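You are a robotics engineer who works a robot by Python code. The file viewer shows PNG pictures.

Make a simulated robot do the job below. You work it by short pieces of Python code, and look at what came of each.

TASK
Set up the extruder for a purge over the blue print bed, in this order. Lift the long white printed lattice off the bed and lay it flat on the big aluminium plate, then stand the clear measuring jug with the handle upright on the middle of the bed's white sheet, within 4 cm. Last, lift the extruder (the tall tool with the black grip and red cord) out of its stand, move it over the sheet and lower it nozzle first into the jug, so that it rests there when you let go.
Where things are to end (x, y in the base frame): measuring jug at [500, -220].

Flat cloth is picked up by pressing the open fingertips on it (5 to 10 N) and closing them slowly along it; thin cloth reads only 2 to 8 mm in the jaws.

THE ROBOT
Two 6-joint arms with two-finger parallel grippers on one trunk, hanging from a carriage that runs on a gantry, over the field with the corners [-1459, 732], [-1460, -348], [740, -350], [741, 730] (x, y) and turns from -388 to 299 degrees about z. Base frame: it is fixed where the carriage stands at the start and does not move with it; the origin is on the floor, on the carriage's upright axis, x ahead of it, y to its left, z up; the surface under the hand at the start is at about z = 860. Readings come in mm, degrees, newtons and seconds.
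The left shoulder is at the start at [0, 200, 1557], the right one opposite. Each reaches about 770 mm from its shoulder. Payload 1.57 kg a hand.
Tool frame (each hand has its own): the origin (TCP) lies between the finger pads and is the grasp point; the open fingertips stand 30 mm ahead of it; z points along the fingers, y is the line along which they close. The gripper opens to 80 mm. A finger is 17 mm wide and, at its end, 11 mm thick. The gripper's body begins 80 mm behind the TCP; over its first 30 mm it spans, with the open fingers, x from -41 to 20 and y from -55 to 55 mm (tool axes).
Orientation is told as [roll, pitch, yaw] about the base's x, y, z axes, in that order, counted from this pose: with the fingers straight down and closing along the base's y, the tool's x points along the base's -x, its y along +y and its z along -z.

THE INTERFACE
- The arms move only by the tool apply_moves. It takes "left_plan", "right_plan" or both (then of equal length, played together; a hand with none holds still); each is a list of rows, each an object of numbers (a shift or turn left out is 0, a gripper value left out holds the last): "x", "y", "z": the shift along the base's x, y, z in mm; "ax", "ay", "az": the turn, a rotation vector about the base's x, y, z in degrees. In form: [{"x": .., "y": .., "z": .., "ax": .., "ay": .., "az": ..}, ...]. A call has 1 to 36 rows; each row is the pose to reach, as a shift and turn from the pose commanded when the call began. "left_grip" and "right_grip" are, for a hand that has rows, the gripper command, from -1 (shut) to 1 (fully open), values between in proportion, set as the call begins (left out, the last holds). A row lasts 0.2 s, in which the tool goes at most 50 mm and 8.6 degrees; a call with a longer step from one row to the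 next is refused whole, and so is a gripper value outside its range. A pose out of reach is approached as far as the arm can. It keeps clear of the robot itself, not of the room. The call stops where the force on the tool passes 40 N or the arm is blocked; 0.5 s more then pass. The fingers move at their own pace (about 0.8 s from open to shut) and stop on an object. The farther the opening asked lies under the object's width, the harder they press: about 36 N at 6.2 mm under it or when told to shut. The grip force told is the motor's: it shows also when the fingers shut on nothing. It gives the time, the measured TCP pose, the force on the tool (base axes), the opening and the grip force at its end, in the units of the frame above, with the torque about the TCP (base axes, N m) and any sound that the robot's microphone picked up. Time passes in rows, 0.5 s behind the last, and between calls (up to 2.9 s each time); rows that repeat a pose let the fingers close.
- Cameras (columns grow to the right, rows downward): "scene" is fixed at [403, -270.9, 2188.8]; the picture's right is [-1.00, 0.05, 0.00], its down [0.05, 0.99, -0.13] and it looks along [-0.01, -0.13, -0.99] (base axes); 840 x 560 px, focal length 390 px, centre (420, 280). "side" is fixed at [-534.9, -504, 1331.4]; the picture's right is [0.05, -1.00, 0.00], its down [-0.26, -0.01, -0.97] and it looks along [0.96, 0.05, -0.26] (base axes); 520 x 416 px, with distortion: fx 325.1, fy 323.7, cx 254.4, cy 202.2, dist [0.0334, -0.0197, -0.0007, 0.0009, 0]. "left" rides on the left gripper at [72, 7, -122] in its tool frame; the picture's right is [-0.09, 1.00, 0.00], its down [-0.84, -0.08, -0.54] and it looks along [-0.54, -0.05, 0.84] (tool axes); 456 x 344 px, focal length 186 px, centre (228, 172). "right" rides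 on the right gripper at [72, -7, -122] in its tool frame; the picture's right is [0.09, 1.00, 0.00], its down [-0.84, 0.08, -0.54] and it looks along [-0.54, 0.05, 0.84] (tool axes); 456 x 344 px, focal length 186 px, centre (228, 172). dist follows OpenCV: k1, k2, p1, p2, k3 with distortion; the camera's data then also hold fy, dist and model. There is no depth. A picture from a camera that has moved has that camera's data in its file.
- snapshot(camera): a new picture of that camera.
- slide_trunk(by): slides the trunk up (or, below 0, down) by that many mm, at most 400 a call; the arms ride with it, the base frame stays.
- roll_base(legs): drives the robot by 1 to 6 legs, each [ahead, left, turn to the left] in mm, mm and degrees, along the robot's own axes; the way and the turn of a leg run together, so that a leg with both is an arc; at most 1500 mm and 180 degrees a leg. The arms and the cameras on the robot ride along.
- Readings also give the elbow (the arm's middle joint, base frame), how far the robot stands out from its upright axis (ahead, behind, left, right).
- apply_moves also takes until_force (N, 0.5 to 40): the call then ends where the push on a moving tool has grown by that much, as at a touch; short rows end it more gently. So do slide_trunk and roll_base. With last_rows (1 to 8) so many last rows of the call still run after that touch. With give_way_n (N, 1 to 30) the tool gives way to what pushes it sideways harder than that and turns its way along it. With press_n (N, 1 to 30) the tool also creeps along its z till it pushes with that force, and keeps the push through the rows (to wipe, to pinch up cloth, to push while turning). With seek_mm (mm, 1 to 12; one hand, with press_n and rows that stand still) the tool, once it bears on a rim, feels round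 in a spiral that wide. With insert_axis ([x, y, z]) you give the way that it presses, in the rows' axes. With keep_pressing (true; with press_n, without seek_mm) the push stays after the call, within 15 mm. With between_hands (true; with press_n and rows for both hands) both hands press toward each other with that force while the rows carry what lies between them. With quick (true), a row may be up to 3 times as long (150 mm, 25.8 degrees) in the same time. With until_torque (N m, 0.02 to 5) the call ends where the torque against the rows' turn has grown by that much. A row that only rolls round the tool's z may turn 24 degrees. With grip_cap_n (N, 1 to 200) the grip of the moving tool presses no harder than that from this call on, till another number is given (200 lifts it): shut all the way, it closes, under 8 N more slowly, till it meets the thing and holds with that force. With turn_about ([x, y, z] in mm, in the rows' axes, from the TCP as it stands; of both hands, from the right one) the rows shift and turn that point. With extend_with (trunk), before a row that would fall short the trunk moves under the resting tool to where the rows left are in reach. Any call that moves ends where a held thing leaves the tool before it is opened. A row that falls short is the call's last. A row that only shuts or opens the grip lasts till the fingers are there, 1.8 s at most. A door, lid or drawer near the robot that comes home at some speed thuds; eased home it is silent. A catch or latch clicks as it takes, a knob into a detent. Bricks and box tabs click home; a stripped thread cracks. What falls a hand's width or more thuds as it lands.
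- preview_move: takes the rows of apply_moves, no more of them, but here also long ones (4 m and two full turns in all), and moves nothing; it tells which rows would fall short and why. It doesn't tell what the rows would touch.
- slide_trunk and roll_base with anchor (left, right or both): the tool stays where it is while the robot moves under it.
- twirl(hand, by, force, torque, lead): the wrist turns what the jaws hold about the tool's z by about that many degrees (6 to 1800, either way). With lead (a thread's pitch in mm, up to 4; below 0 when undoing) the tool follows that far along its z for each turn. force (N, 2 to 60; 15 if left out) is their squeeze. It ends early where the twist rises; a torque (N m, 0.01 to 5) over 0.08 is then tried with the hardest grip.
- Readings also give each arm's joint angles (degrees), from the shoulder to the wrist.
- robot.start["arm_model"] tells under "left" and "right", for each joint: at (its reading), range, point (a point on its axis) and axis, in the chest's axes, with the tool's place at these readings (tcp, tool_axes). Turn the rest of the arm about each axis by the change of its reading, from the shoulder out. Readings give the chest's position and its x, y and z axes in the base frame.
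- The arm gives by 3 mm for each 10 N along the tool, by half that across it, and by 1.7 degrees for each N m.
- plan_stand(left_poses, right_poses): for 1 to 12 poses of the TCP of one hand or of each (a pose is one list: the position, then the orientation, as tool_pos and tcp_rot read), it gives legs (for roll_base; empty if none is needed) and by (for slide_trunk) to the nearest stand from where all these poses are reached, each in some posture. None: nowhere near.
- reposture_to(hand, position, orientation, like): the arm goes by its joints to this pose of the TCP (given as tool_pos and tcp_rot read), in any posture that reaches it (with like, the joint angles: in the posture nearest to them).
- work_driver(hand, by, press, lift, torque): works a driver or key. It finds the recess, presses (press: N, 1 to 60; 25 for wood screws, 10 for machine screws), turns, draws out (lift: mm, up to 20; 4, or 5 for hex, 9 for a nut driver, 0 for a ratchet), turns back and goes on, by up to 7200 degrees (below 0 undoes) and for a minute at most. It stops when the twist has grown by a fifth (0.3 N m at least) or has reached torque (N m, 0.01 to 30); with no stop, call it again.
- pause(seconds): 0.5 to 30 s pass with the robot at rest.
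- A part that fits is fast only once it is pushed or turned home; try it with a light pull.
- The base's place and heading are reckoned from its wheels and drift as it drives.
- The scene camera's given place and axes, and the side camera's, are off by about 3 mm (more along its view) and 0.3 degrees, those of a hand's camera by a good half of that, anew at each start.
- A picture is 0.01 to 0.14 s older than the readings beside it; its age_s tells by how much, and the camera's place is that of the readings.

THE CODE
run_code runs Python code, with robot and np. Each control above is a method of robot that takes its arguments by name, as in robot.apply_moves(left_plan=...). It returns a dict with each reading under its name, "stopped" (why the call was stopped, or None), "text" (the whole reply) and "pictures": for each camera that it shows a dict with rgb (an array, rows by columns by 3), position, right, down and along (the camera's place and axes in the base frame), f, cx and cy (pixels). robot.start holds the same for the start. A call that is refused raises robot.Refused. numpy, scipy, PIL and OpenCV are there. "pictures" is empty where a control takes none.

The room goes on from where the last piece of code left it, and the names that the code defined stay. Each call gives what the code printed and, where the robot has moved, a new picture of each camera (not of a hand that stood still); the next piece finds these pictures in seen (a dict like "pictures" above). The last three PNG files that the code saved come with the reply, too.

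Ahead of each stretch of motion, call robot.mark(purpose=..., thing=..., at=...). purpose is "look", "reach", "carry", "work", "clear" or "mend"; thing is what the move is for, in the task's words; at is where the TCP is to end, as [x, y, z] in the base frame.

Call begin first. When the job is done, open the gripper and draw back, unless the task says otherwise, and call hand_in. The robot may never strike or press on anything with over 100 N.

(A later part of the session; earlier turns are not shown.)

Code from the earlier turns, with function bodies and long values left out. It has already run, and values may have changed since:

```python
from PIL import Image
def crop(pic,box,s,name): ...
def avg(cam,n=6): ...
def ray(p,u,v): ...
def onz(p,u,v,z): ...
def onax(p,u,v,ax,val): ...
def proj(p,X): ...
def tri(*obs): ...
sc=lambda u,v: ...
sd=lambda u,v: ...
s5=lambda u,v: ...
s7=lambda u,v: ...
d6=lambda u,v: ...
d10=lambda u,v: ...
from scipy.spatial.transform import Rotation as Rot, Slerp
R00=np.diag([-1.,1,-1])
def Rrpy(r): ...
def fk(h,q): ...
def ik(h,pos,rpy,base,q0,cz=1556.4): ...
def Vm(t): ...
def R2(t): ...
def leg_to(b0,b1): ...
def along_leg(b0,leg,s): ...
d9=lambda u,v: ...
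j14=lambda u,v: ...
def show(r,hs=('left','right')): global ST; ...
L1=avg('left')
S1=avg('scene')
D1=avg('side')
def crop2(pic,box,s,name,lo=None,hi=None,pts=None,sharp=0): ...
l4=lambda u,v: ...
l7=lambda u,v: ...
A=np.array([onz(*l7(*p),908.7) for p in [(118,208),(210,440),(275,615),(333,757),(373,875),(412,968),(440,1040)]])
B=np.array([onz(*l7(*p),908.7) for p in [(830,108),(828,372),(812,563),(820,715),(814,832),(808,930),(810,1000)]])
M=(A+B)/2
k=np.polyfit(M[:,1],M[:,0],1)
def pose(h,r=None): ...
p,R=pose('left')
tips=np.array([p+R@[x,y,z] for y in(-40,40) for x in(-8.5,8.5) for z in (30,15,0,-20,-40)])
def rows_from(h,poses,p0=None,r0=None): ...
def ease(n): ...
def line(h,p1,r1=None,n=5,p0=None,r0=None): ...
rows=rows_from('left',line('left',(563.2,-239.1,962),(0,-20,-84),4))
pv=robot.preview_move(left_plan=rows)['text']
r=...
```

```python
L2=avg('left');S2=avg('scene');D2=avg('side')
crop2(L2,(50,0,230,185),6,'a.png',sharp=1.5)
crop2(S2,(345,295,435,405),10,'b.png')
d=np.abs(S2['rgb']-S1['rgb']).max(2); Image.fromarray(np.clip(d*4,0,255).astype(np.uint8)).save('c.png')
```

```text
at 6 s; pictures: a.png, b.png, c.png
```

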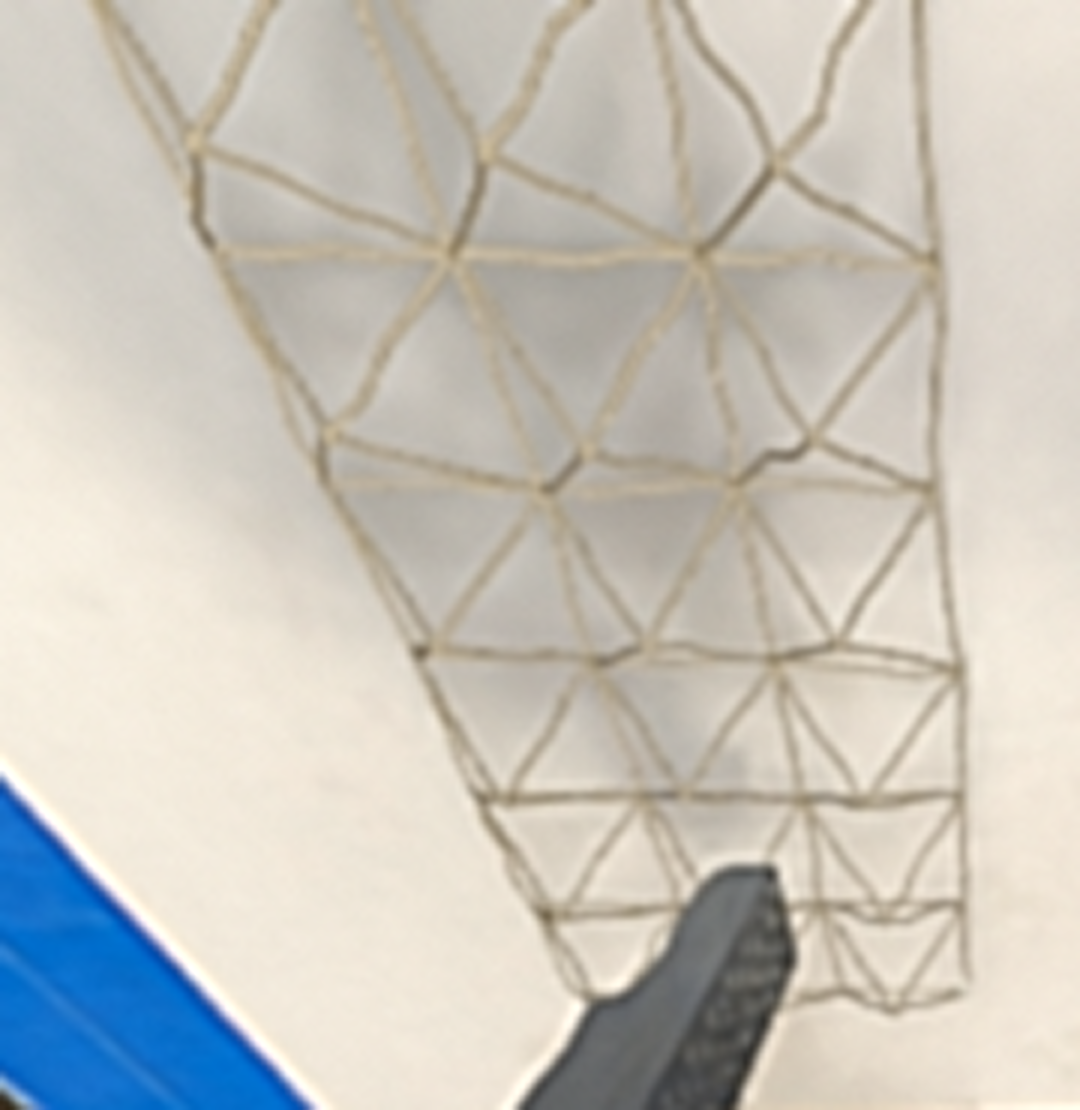

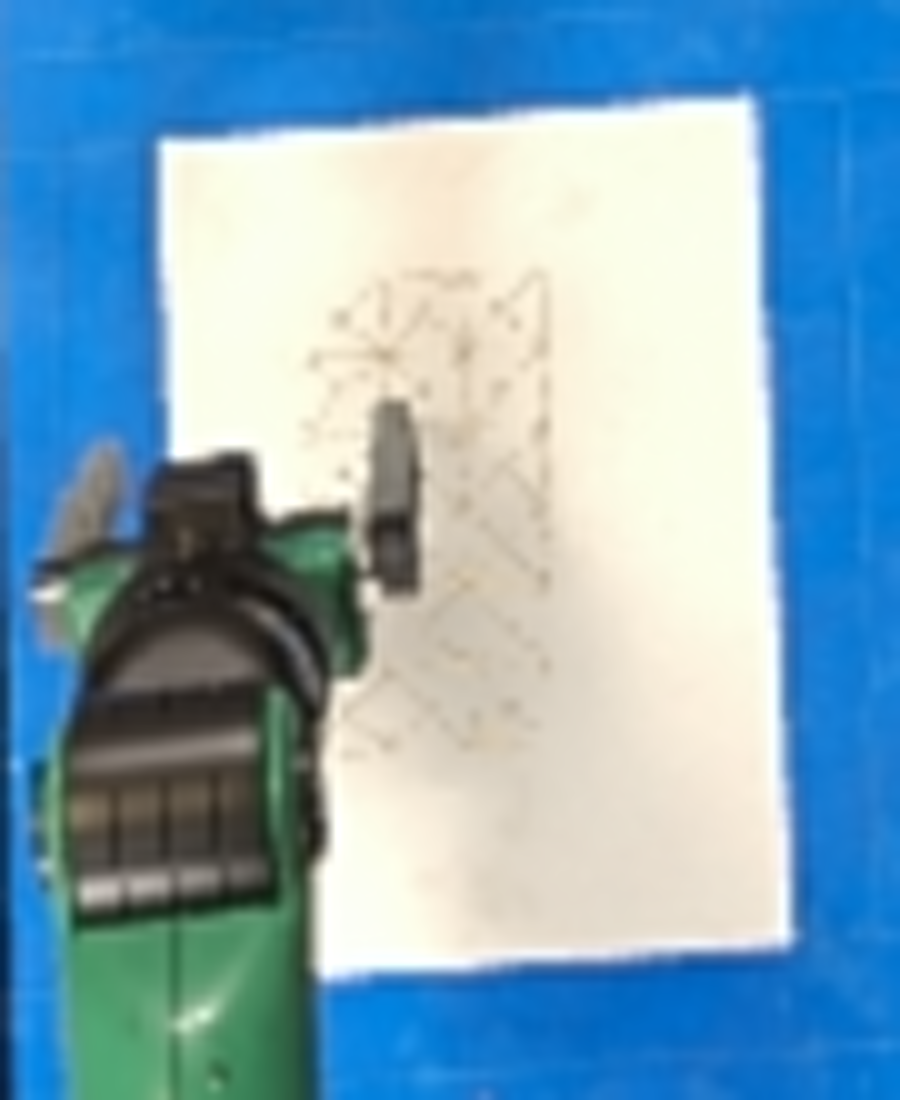

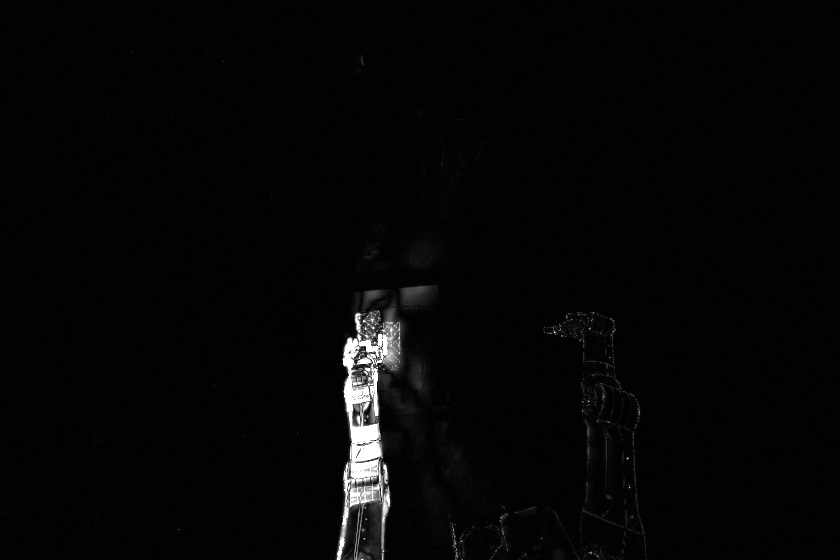

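```python
l6=lambda u,v:(L2,50+u/6,v/6)
A=np.array([onz(*l6(*p),908.7) for p in [(213,252),(322,482),(415,653),(477,797),(538,915),(588,998)]])
B=np.array([onz(*l6(*p),908.7) for p in [(937,268),(935,490),(960,667),(963,796),(965,905),(968,990)]])
print(np.c_[A[:,:2],B[:,:2],np.linalg.norm(A-B,axis=1)]); M=(A+B)/2
k=np.polyfit(M[:,1],M[:,0],1); ang=np.degrees(np.arctan(-k[0])); print(M,ang)
print('apex',onax(*l6(588,452),1,(M[0,1]+M[1,1])/2),onax(*l6(645,650),1,(M[2,1]+M[1,1])/2))
print('corner',onz(L2,120+766/6,10+1055/6,908))
```

```text
[[ 469.2 -174.6  547.8 -175.7   78.6]
 [ 468.1 -199.7  545.6 -200.8   77.5]
 [ 468.7 -224.5  547.2 -227.3   78.5]
 [ 466.8 -251.4  546.1 -252.1   79.4]
 [ 466.6 -279.5  545.  -278.2   78.4]
 [ 467.8 -303.7  544.1 -302.9   76.3]]
[[ 508.5 -175.2  908.7]
 [ 506.8 -200.3  908.7]
 [ 507.9 -225.9  908.7]
 [ 506.5 -251.8  908.7]
 [ 505.8 -278.8  908.7]
 [ 506.  -303.3  908.7]] -1.094004550876965
apex [ 509.3 -187.7  926.2] [ 508.1 -213.1  925.3]
corner [ 593.4 -351.9  908. ]
at 6 s; pictures: none, as the robot has not moved
```

```python
ps=line('left',(511.2,-226,962),(0,-20,-91),4)
ps=[(p+[0,0,dz],R) for (p,R),dz in zip(ps,(3,4,3,0))]
rows=rows_from('left',ps)
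pv=robot.preview_move(left_plan=rows)['text']; print(pv)
if 'every row' in pv:
    robot.mark(purpose='reach',thing='long white printed lattice',at=[511,-226,941])
    r=robot.apply_moves(left_plan=rows); show(r,['left'])
    L3=avg('left')
    crop2(L3,(130,0,320,190),6,'a.png',sharp=1.5,pts=np.r_[A,B])
```

```text
every row is in reach
t 6.8 stopped None base [329.2, 157.0, -84.4] chest [331.7, 158.6, 1557.0]
left [('tool_pos', [511.1, -225.2, 958.9]), ('tcp_rot', [0.2, -19.9, -91.0]), ('wrist_force', [1.2, -0.6, 0.6]), ('ft_torque', [-0.02, 0.01, -0.02]), ('gripper_width', 80.0), ('finger_force', 0.0), ('joint angles', [-9.0, 15.8, 0.0, 56.3, -1.4, -52.2, 3.2])]
  > left joints allow a turn about the tool's z of: [170.0, -170.0]
at 7 s; pictures: scene, left, side, a.png
```

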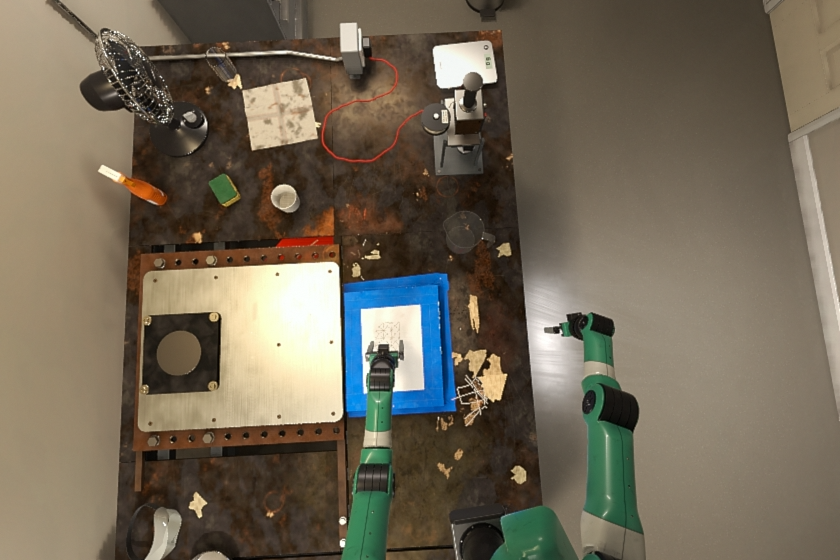

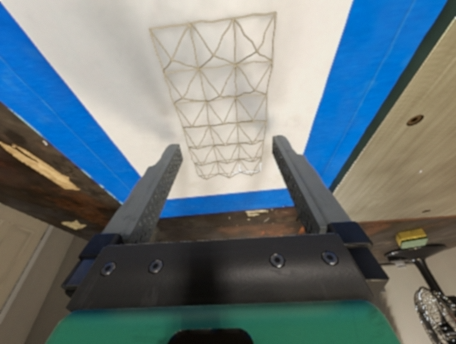

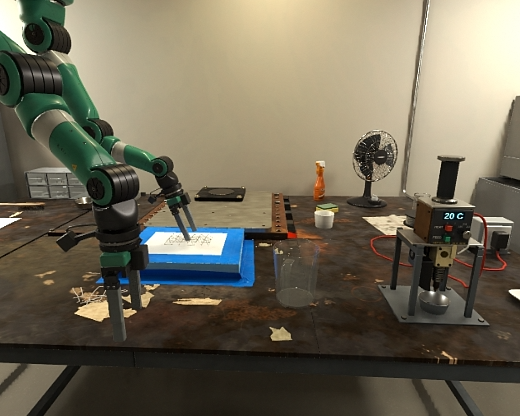

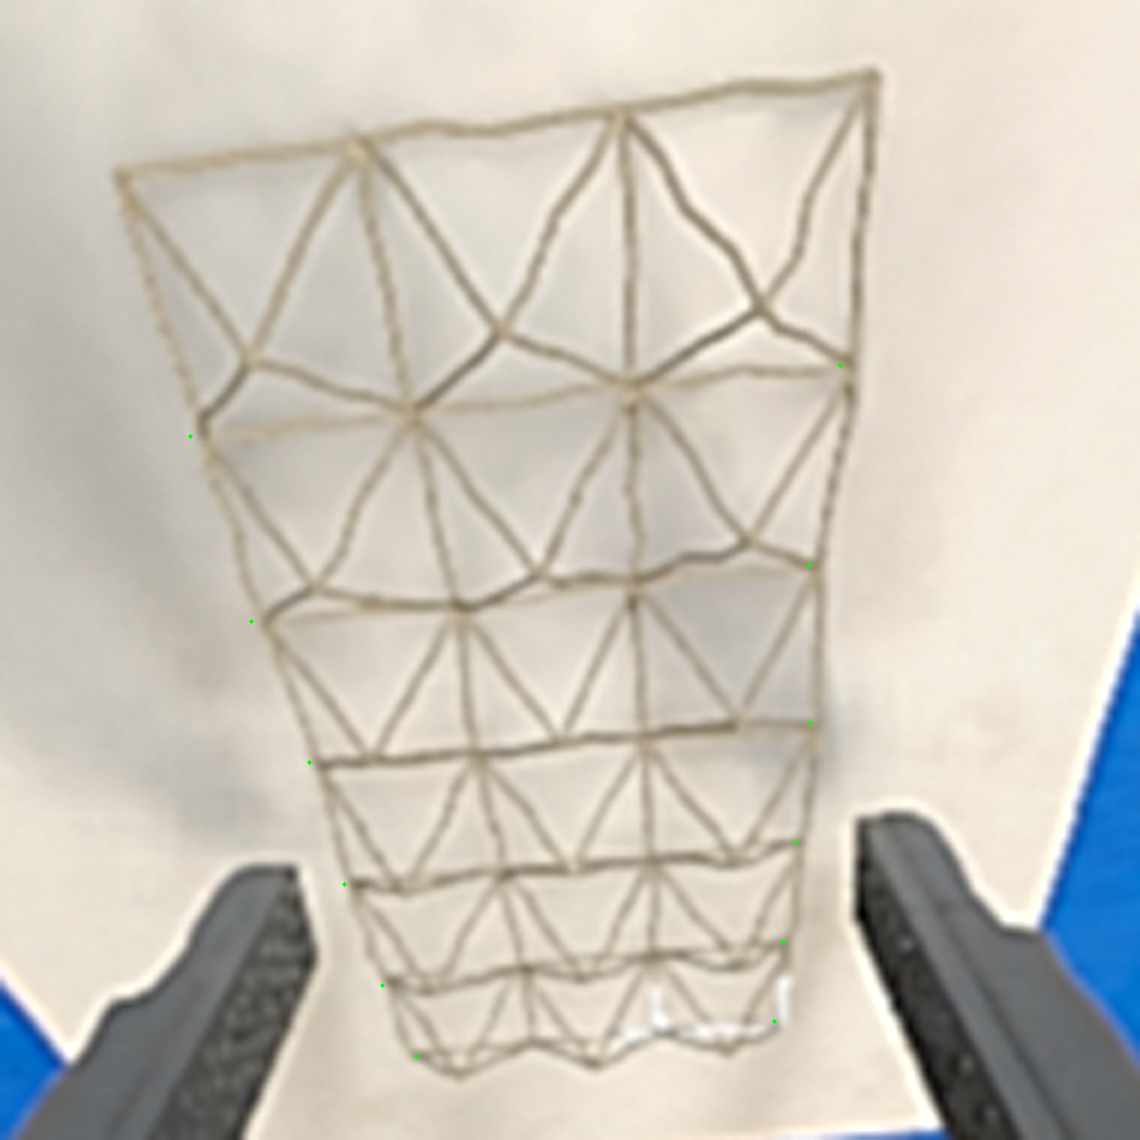

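```python
l6=lambda u,v:(L3,130+u/6,v/6)
A=np.array([onz(*l6(*p),908.7) for p in [(120,178),(204,432),(265,622),(317,765),(352,885),(390,985),(413,1058)]])
B=np.array([onz(*l6(*p),908.7) for p in [(875,75),(853,370),(820,570),(820,725),(803,843),(790,942),(783,1022)]])
print(np.c_[A[:,:2],B[:,:2],np.linalg.norm(A-B,axis=1)]); M=(A+B)/2; print(M.mean(0),np.polyfit(M[:,1],M[:,0],1)[0]*57.3)
a,b=onz(*l6(297,868),927.8),onz(*l6(857,820),927.8); print(a,b,(a+b)/2)
print(robot.preview_move(left_plan=rows_from('left',line('left',(511,-225,938),None,4)))['text'])
```

```text
[[ 471.8 -148.8  549.1 -149.    77.3]
 [ 471.  -174.3  549.3 -176.4   78.4]
 [ 469.9 -200.   547.1 -201.6   77.2]
 [ 469.7 -225.3  548.7 -227.8   79. ]
 [ 468.1 -251.9  547.4 -252.5   79.3]
 [ 468.1 -279.7  546.2 -278.1   78.2]
 [ 467.1 -304.2  545.8 -303.2   78.8]]
[ 508.5 -226.6  908.7] 1.4958271715371405
[ 467.8 -228.9  927.8] [ 551.2 -230.5  927.8] [ 509.5 -229.7  927.8]
every row is in reach
at 7 s; pictures: scene, side
```

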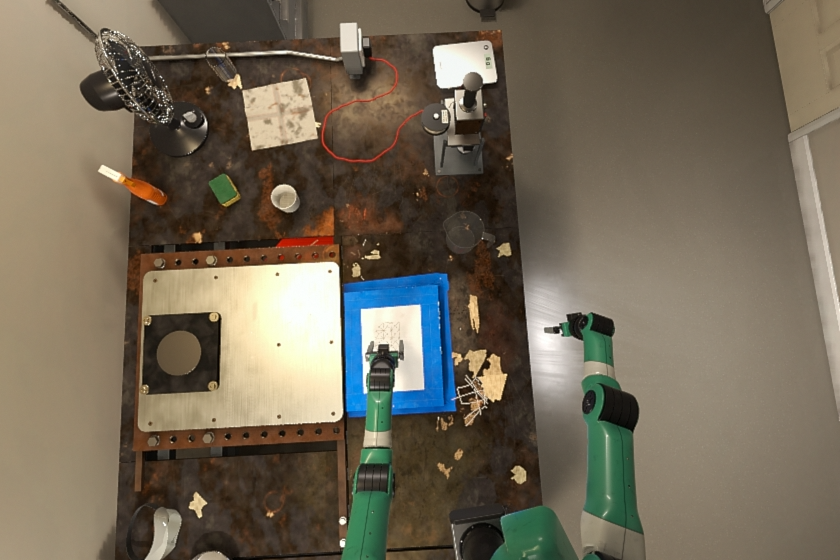

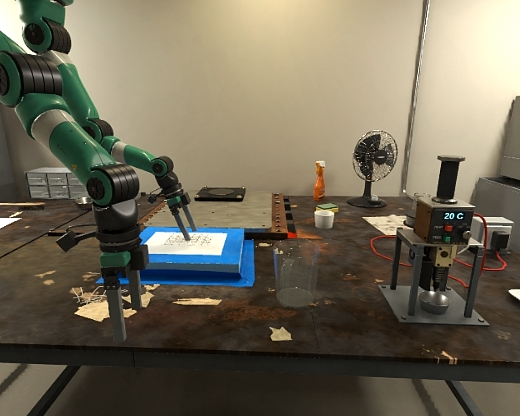

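```python
rows=[dict(x=-1,z=-z) for z in (5,10,14,17,19,20.5,22,23,24)]
r=robot.apply_moves(left_plan=rows,until_force=3); show(r,['left'])
L4=avg('left');D4=avg('side')
crop2(L4,(130,20,320,210),6,'a.png',sharp=1.5,pts=np.r_[A,B])
crop2(D4,(155,215,225,260),16,'b.png')
```

```text
t 8.7 stopped stopped in row 7 (left hand): the force on the tool changed by as much as was asked; the commanded pose now lies on the row's line, as far along as the tool got base [329.2, 156.9, -84.4] chest [331.7, 158.5, 1557.0]
left [('tool_pos', [511.0, -226.4, 941.7]), ('tcp_rot', [0.1, -19.9, -90.9]), ('wrist_force', [1.2, 0.9, 0.7]), ('ft_torque', [-0.04, 0.04, -0.05]), ('gripper_width', 80.0), ('finger_force', 0.0), ('joint angles', [-9.2, 18.7, 0.0, 47.0, -1.3, -45.8, 3.4])]
  > left joints allow a turn about the tool's z of: [170.0, -170.0]
  > stopped in row 7 (left hand): the force on the tool changed by as much as was asked; the commanded pose now lies on the row's line, as far along as the tool got
at 9 s; pictures: scene, left, side, a.png, b.png
```

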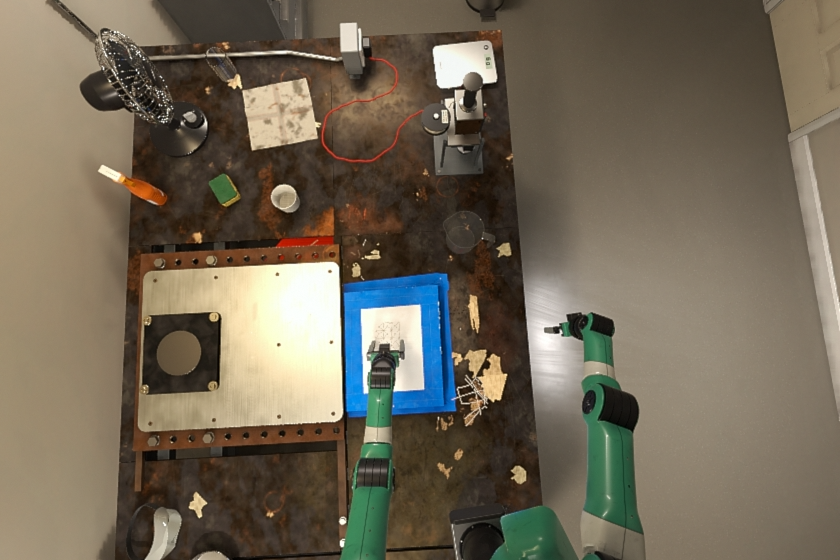

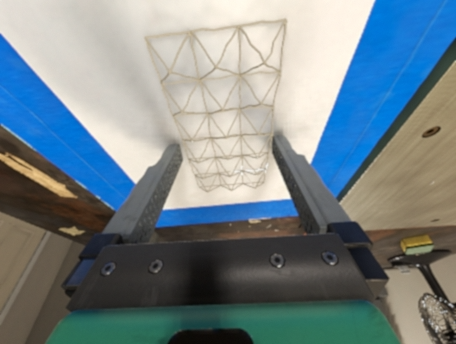

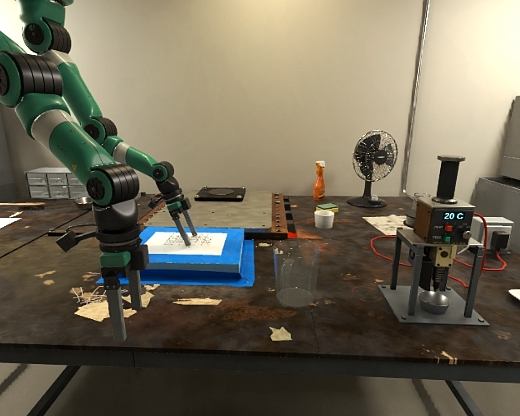

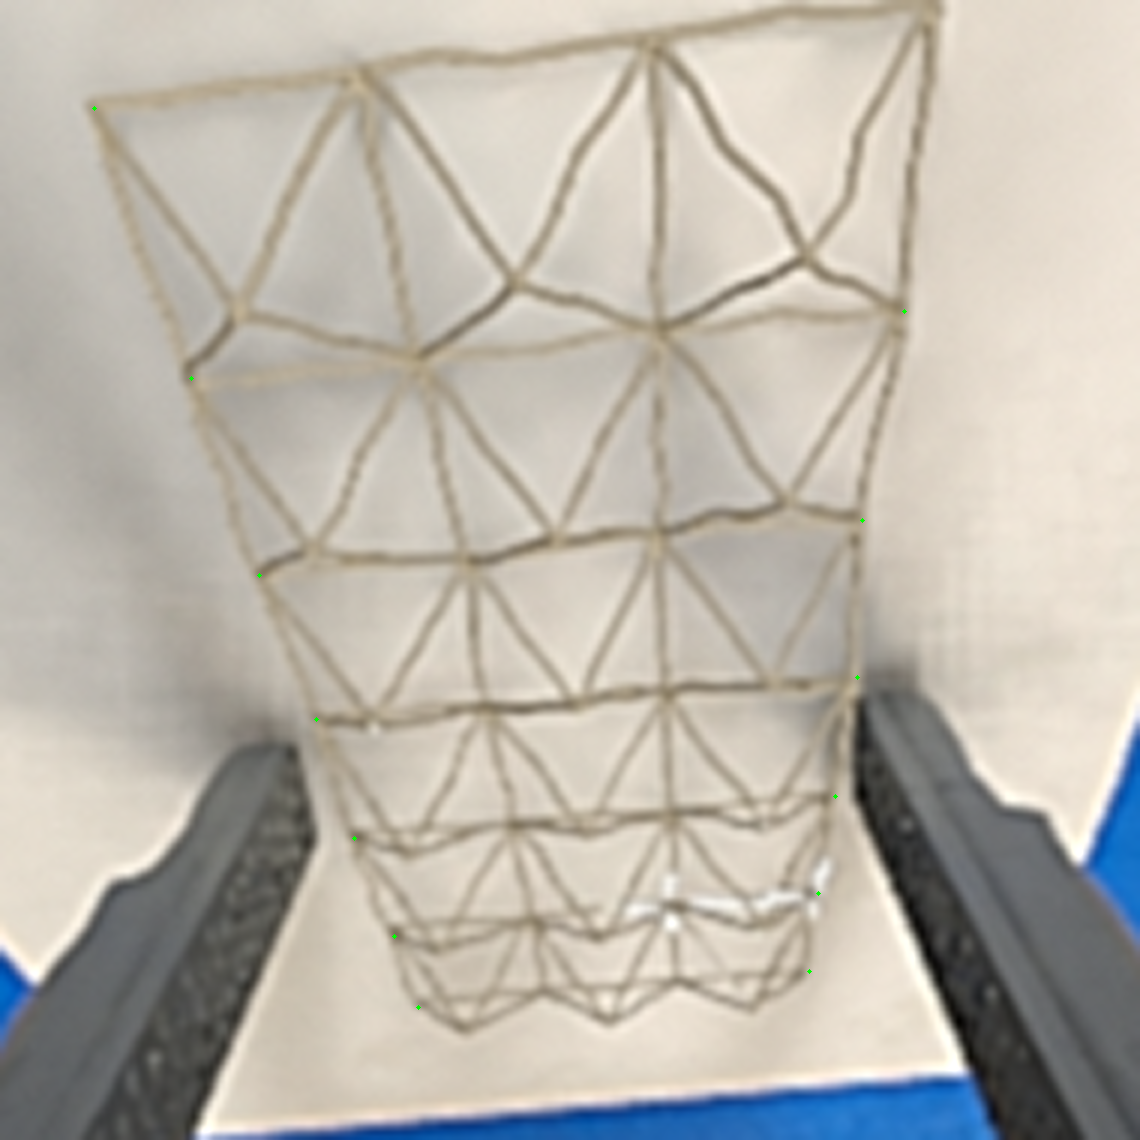

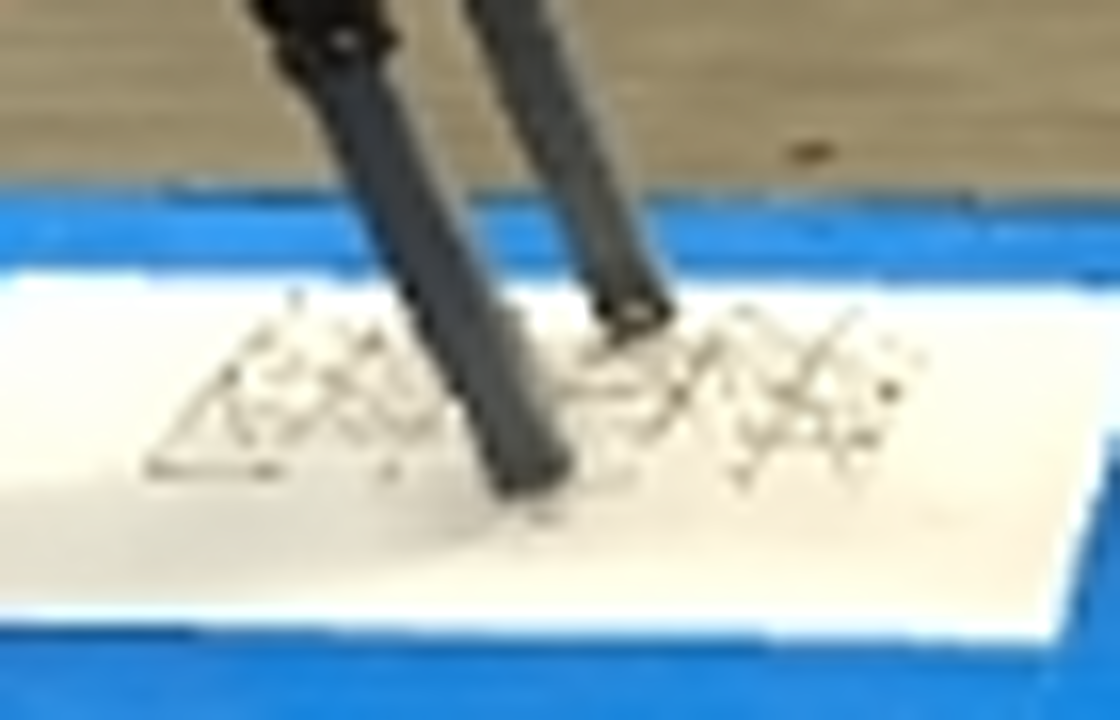

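```python
r=robot.apply_moves(left_plan=[dict(z=0)],left_grip=-1,grip_cap_n=7); show(r,['left'])
L5=avg('left')
crop2(L5,(130,10,320,200),6,'a.png',sharp=1.5,pts=np.r_[A,B])
```

```text
t 9.9 stopped None base [329.2, 157.0, -84.4] chest [331.7, 158.5, 1557.1]
left [('tool_pos', [509.2, -226.7, 944.9]), ('tcp_rot', [0.1, -20.0, -91.0]), ('wrist_force', [-0.5, 2.4, 5.1]), ('ft_torque', [0.09, 0.03, 0.05]), ('gripper_width', 71.5), ('finger_force', 6.2), ('joint angles', [-9.2, 18.5, 0.0, 47.8, -1.3, -46.3, 3.4])]
  > left joints allow a turn about the tool's z of: [170.0, -170.0]
at 10 s; pictures: scene, left, side, a.png
```

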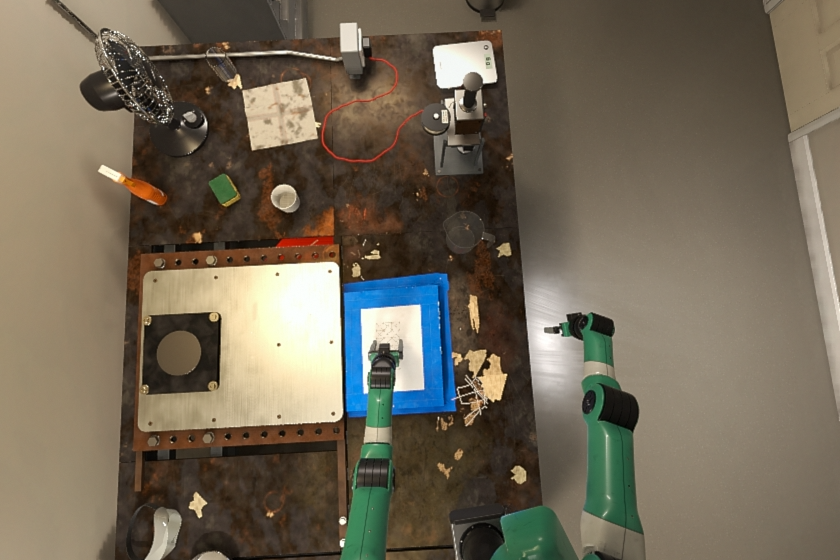

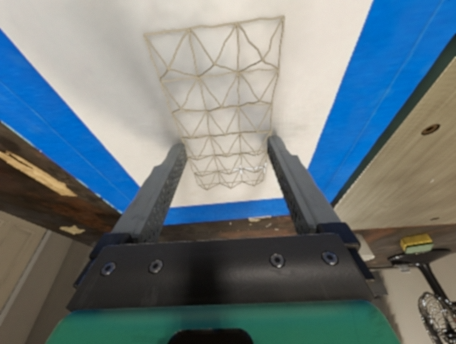

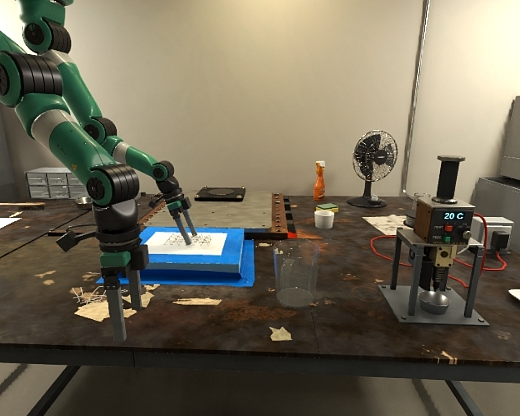

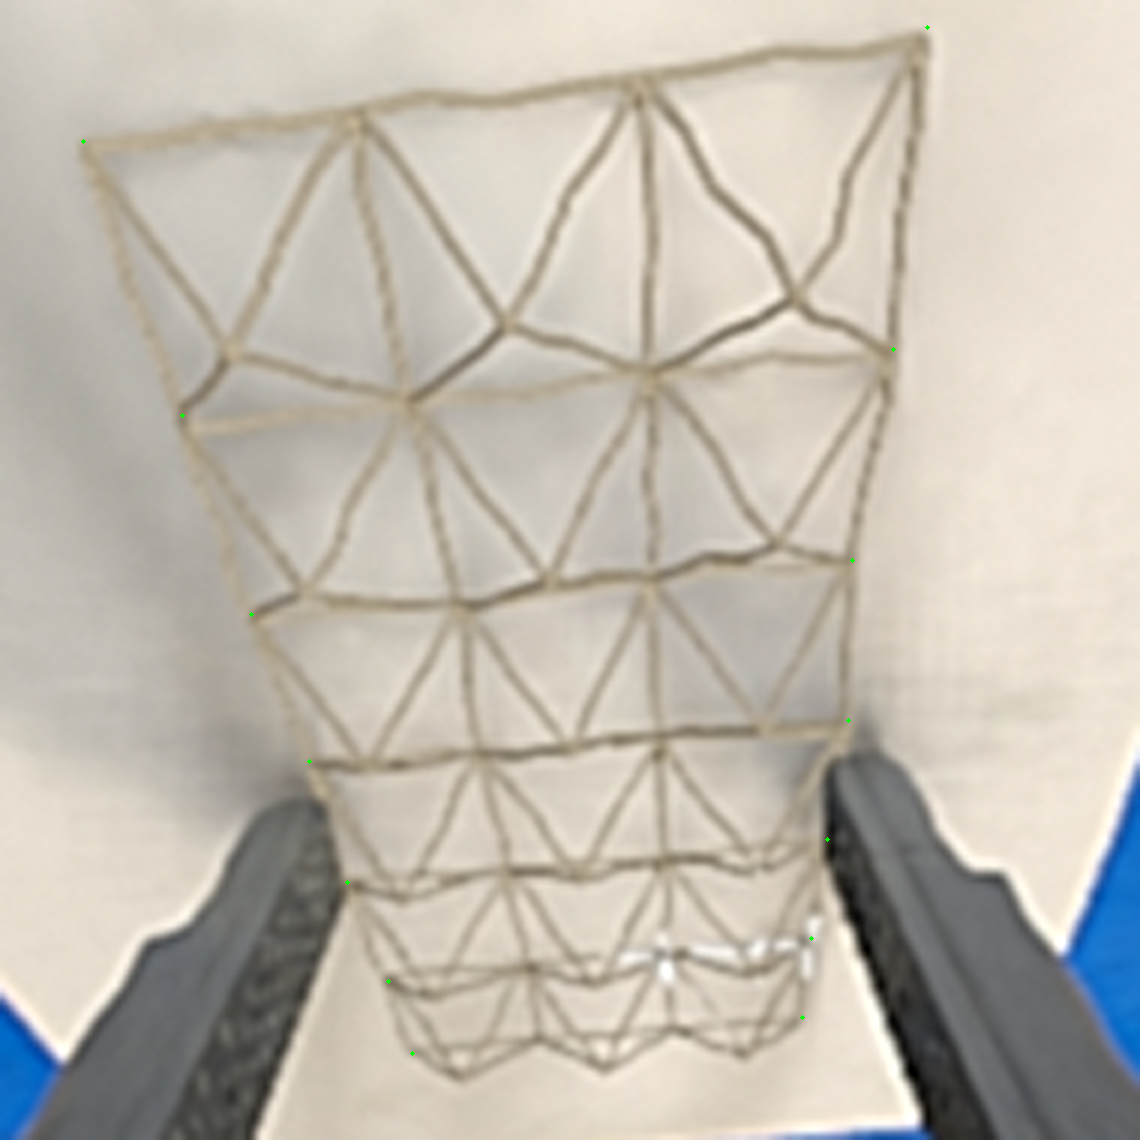

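```python
robot.mark(purpose='carry',thing='long white printed lattice',at=[765,-165,943])
r=robot.apply_moves(left_plan=[dict(z=z) for z in (3,7,13,20,25)]); show(r,['left'])
L6=avg('left');D6=avg('side')
crop2(L6,(130,10,320,200),6,'a.png',sharp=1.5,pts=np.r_[A,B])
crop2(D6,(155,215,225,260),16,'b.png')
```

```text
t 11.0 stopped stopped in row 5 (left hand): the held thing left the tool; the commanded pose is now the measured one base [329.2, 157.0, -84.4] chest [331.7, 158.5, 1557.0]
left [('tool_pos', [509.4, -225.9, 962.4]), ('tcp_rot', [0.1, -20.0, -91.0]), ('wrist_force', [0.7, 0.0, 0.9]), ('ft_torque', [0.0, -0.02, 0.02]), ('gripper_width', 58.7), ('finger_force', 0.0), ('joint angles', [-9.1, 15.4, 0.0, 57.8, -1.2, -53.3, 3.1])]
  > left joints allow a turn about the tool's z of: [170.0, -170.0]
  > stopped in row 5 (left hand): the held thing left the tool; the commanded pose is now the measured one
at 13 s; pictures: scene, left, side, a.png, b.png
```

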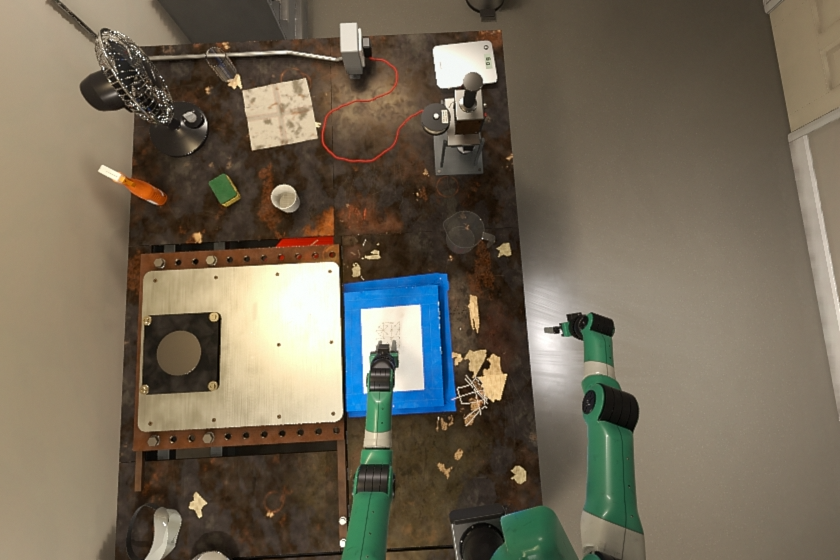

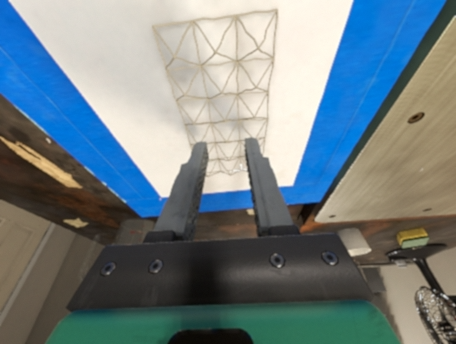

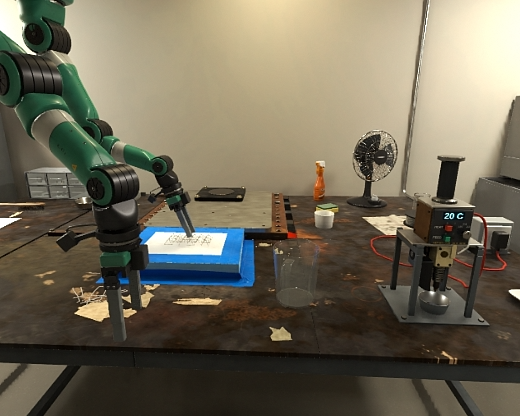

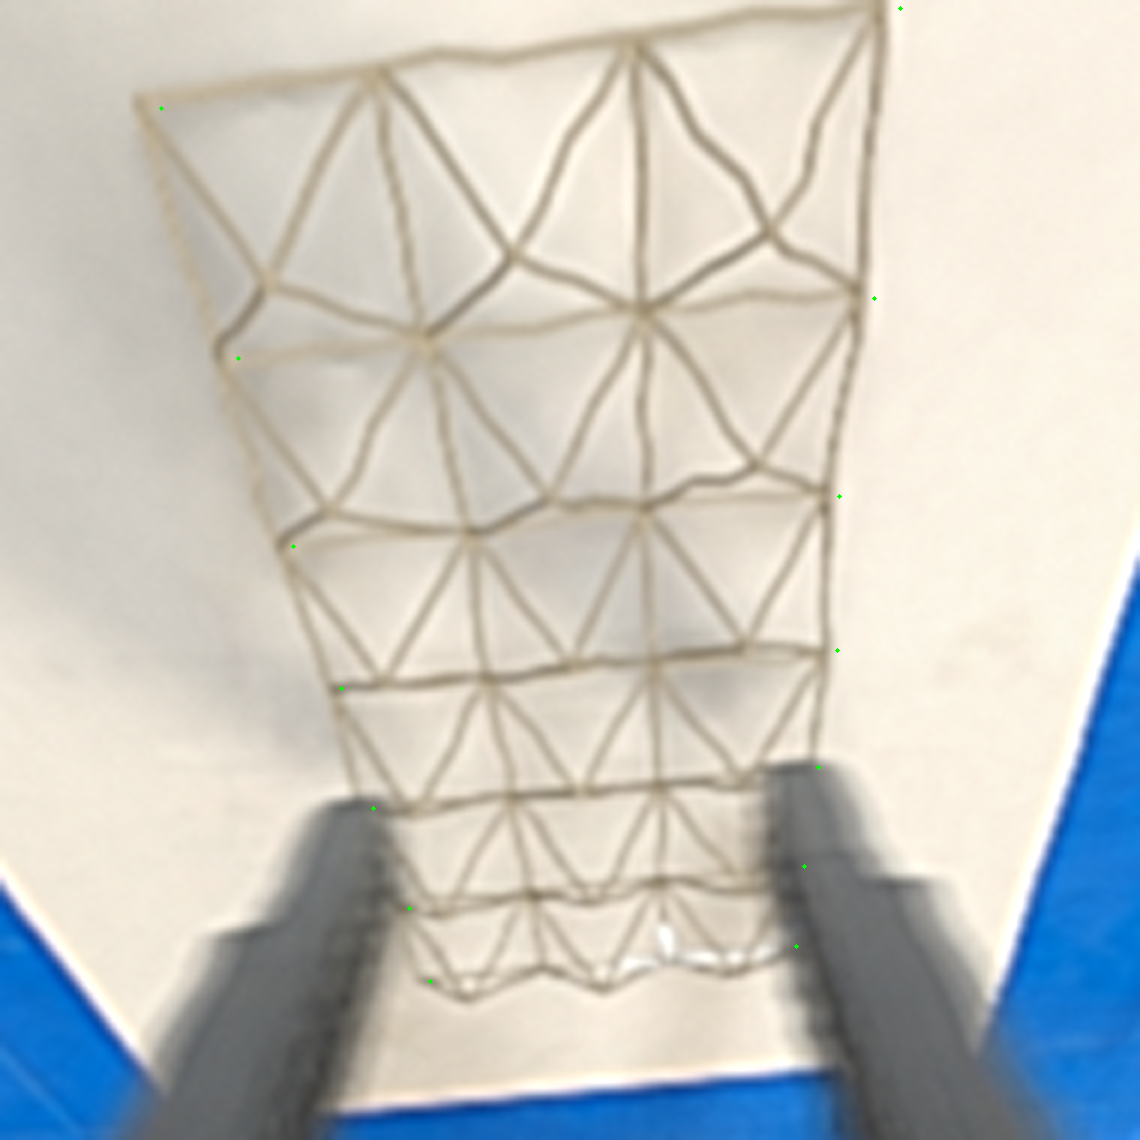

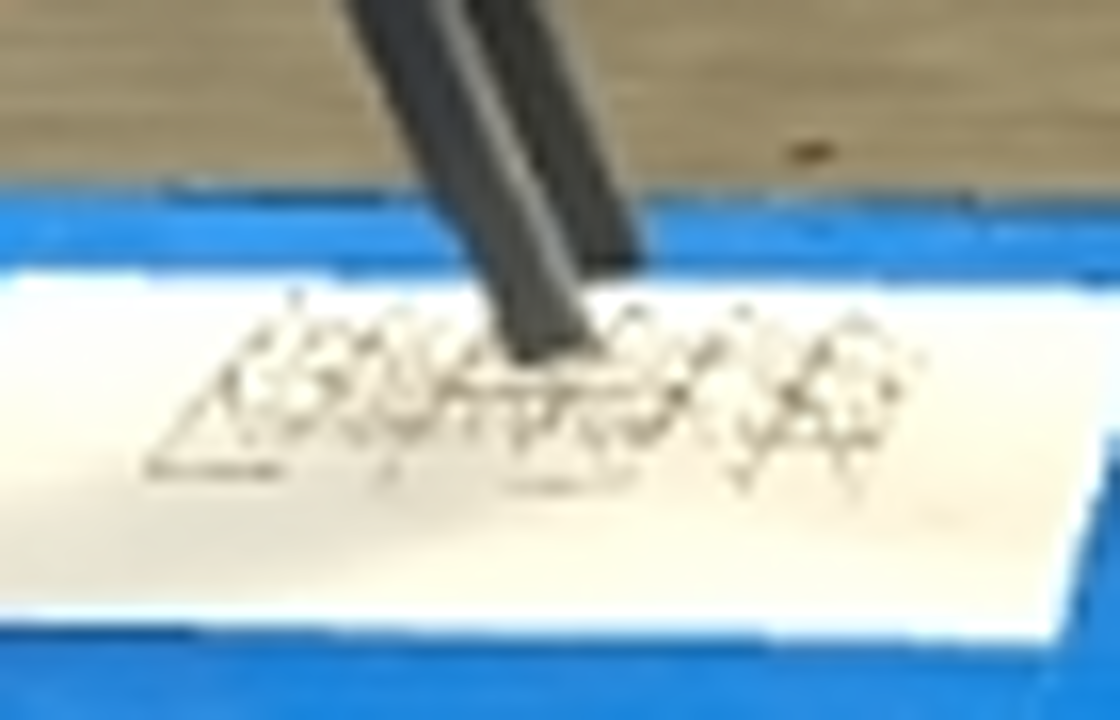

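```python
ps=[((509.4,-225.9,962.4),(0.1,-20,-91))]+[((509.5,y,z),(0,p,-91.3)) for y,z,p in [(-225.5,959.5,-18.8),(-225,953,-15.5),(-224.3,947.5,-12.5),(-224,945,-11)]]
rows=rows_from('left',ps)
pv=robot.preview_move(left_plan=rows+rows_from('left',[((509.5,-225,938),(0,-11,-91.3))]))['text']; print(pv)
if 'every row' in pv:
    robot.mark(purpose='mend',thing='long white printed lattice',at=[509,-225,940])
    r=robot.apply_moves(left_plan=rows,left_grip=1,grip_cap_n=200); show(r,['left'])
    L4=avg('left')
    crop2(L4,(130,20,320,220),6,'a.png',sharp=1.5,pts=np.r_[A,B])
```

```text
every row is in reach
t 16.7 stopped None base [329.2, 157.0, -84.4] chest [331.7, 158.6, 1557.0]
left [('tool_pos', [510.5, -224.3, 945.3]), ('tcp_rot', [0.0, -10.9, -91.2]), ('wrist_force', [0.0, -0.8, 0.1]), ('ft_torque', [-0.02, -0.01, -0.01]), ('gripper_width', 79.8), ('finger_force', 0.0), ('joint angles', [-8.9, 26.8, 0.0, 36.4, -0.4, -52.2, 2.3])]
  > left joints allow a turn about the tool's z of: [170.0, -170.0]
at 17 s; pictures: scene, left, side, a.png
```

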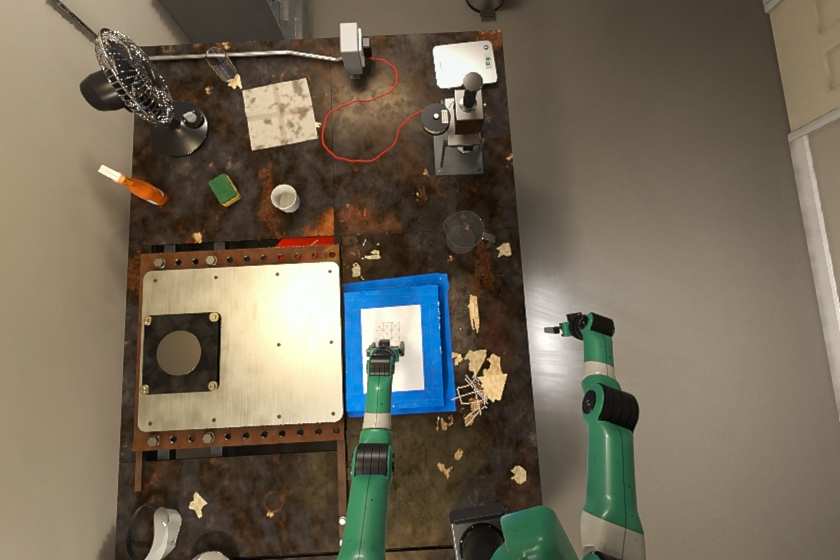

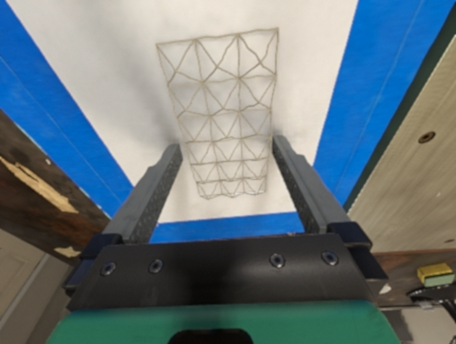

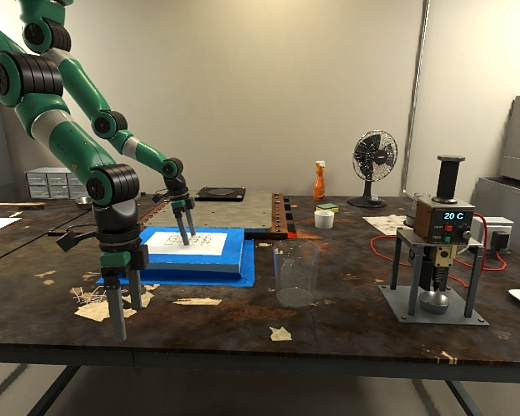

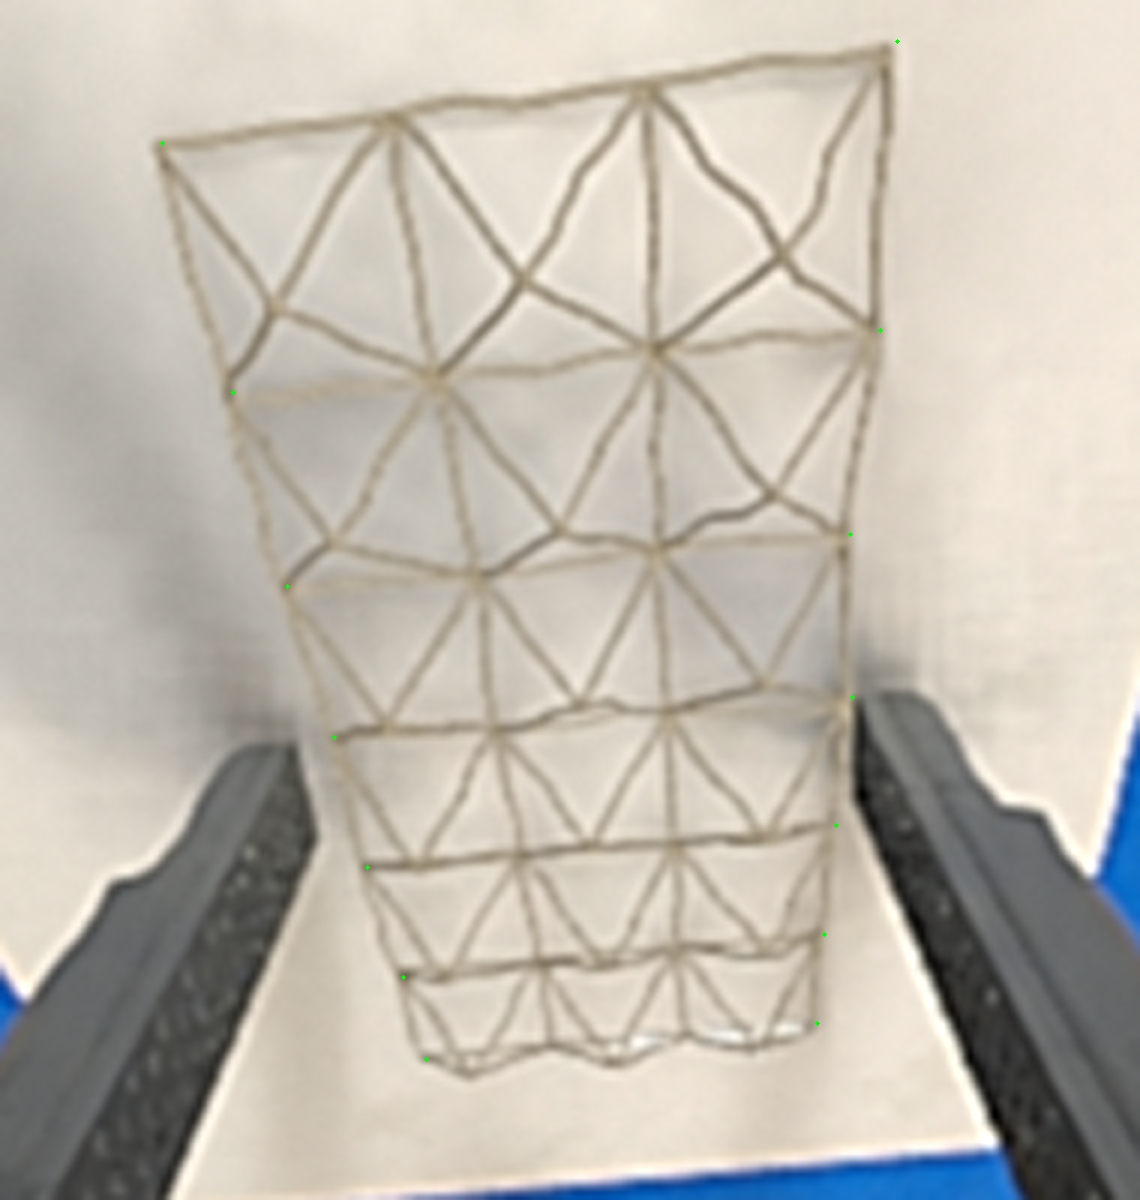

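```python
r=robot.apply_moves(left_plan=[dict(x=2.3,z=-1)]); show(r,['left'])
r=robot.apply_moves(left_plan=[dict(z=0)]*4,press_n=4,keep_pressing=True); show(r,['left'])
L4=avg('left',4)
crop2(L4,(130,20,320,220),6,'a.png',sharp=1.5,pts=np.r_[A,B])
```

```text
t 17.3 stopped None base [329.2, 157.0, -84.4] chest [331.7, 158.6, 1557.0]
left [('tool_pos', [510.8, -225.0, 944.5]), ('tcp_rot', [0.0, -10.9, -91.2]), ('wrist_force', [0.8, 0.0, 1.3]), ('ft_torque', [0.02, 0.0, -0.01]), ('gripper_width', 79.8), ('finger_force', 0.1), ('joint angles', [-8.6, 27.2, 0.0, 35.5, -0.4, -51.6, 2.0])]
  > left joints allow a turn about the tool's z of: [170.0, -170.0]
t 18.5 stopped None base [329.2, 157.1, -84.4] chest [331.8, 158.9, 1557.2]
left [('tool_pos', [513.3, -223.8, 941.9]), ('tcp_rot', [0.0, -10.6, -91.2]), ('wrist_force', [0.1, 5.7, 11.0]), ('ft_torque', [0.23, -0.04, 0.01]), ('gripper_width', 79.7), ('finger_force', 0.0), ('joint angles', [-8.6, 28.8, 0.0, 31.7, -0.4, -49.9, 2.1])]
  > left joints allow a turn about the tool's z of: [170.0, -170.0]
at 18 s; pictures: scene, left, side, a.png
```

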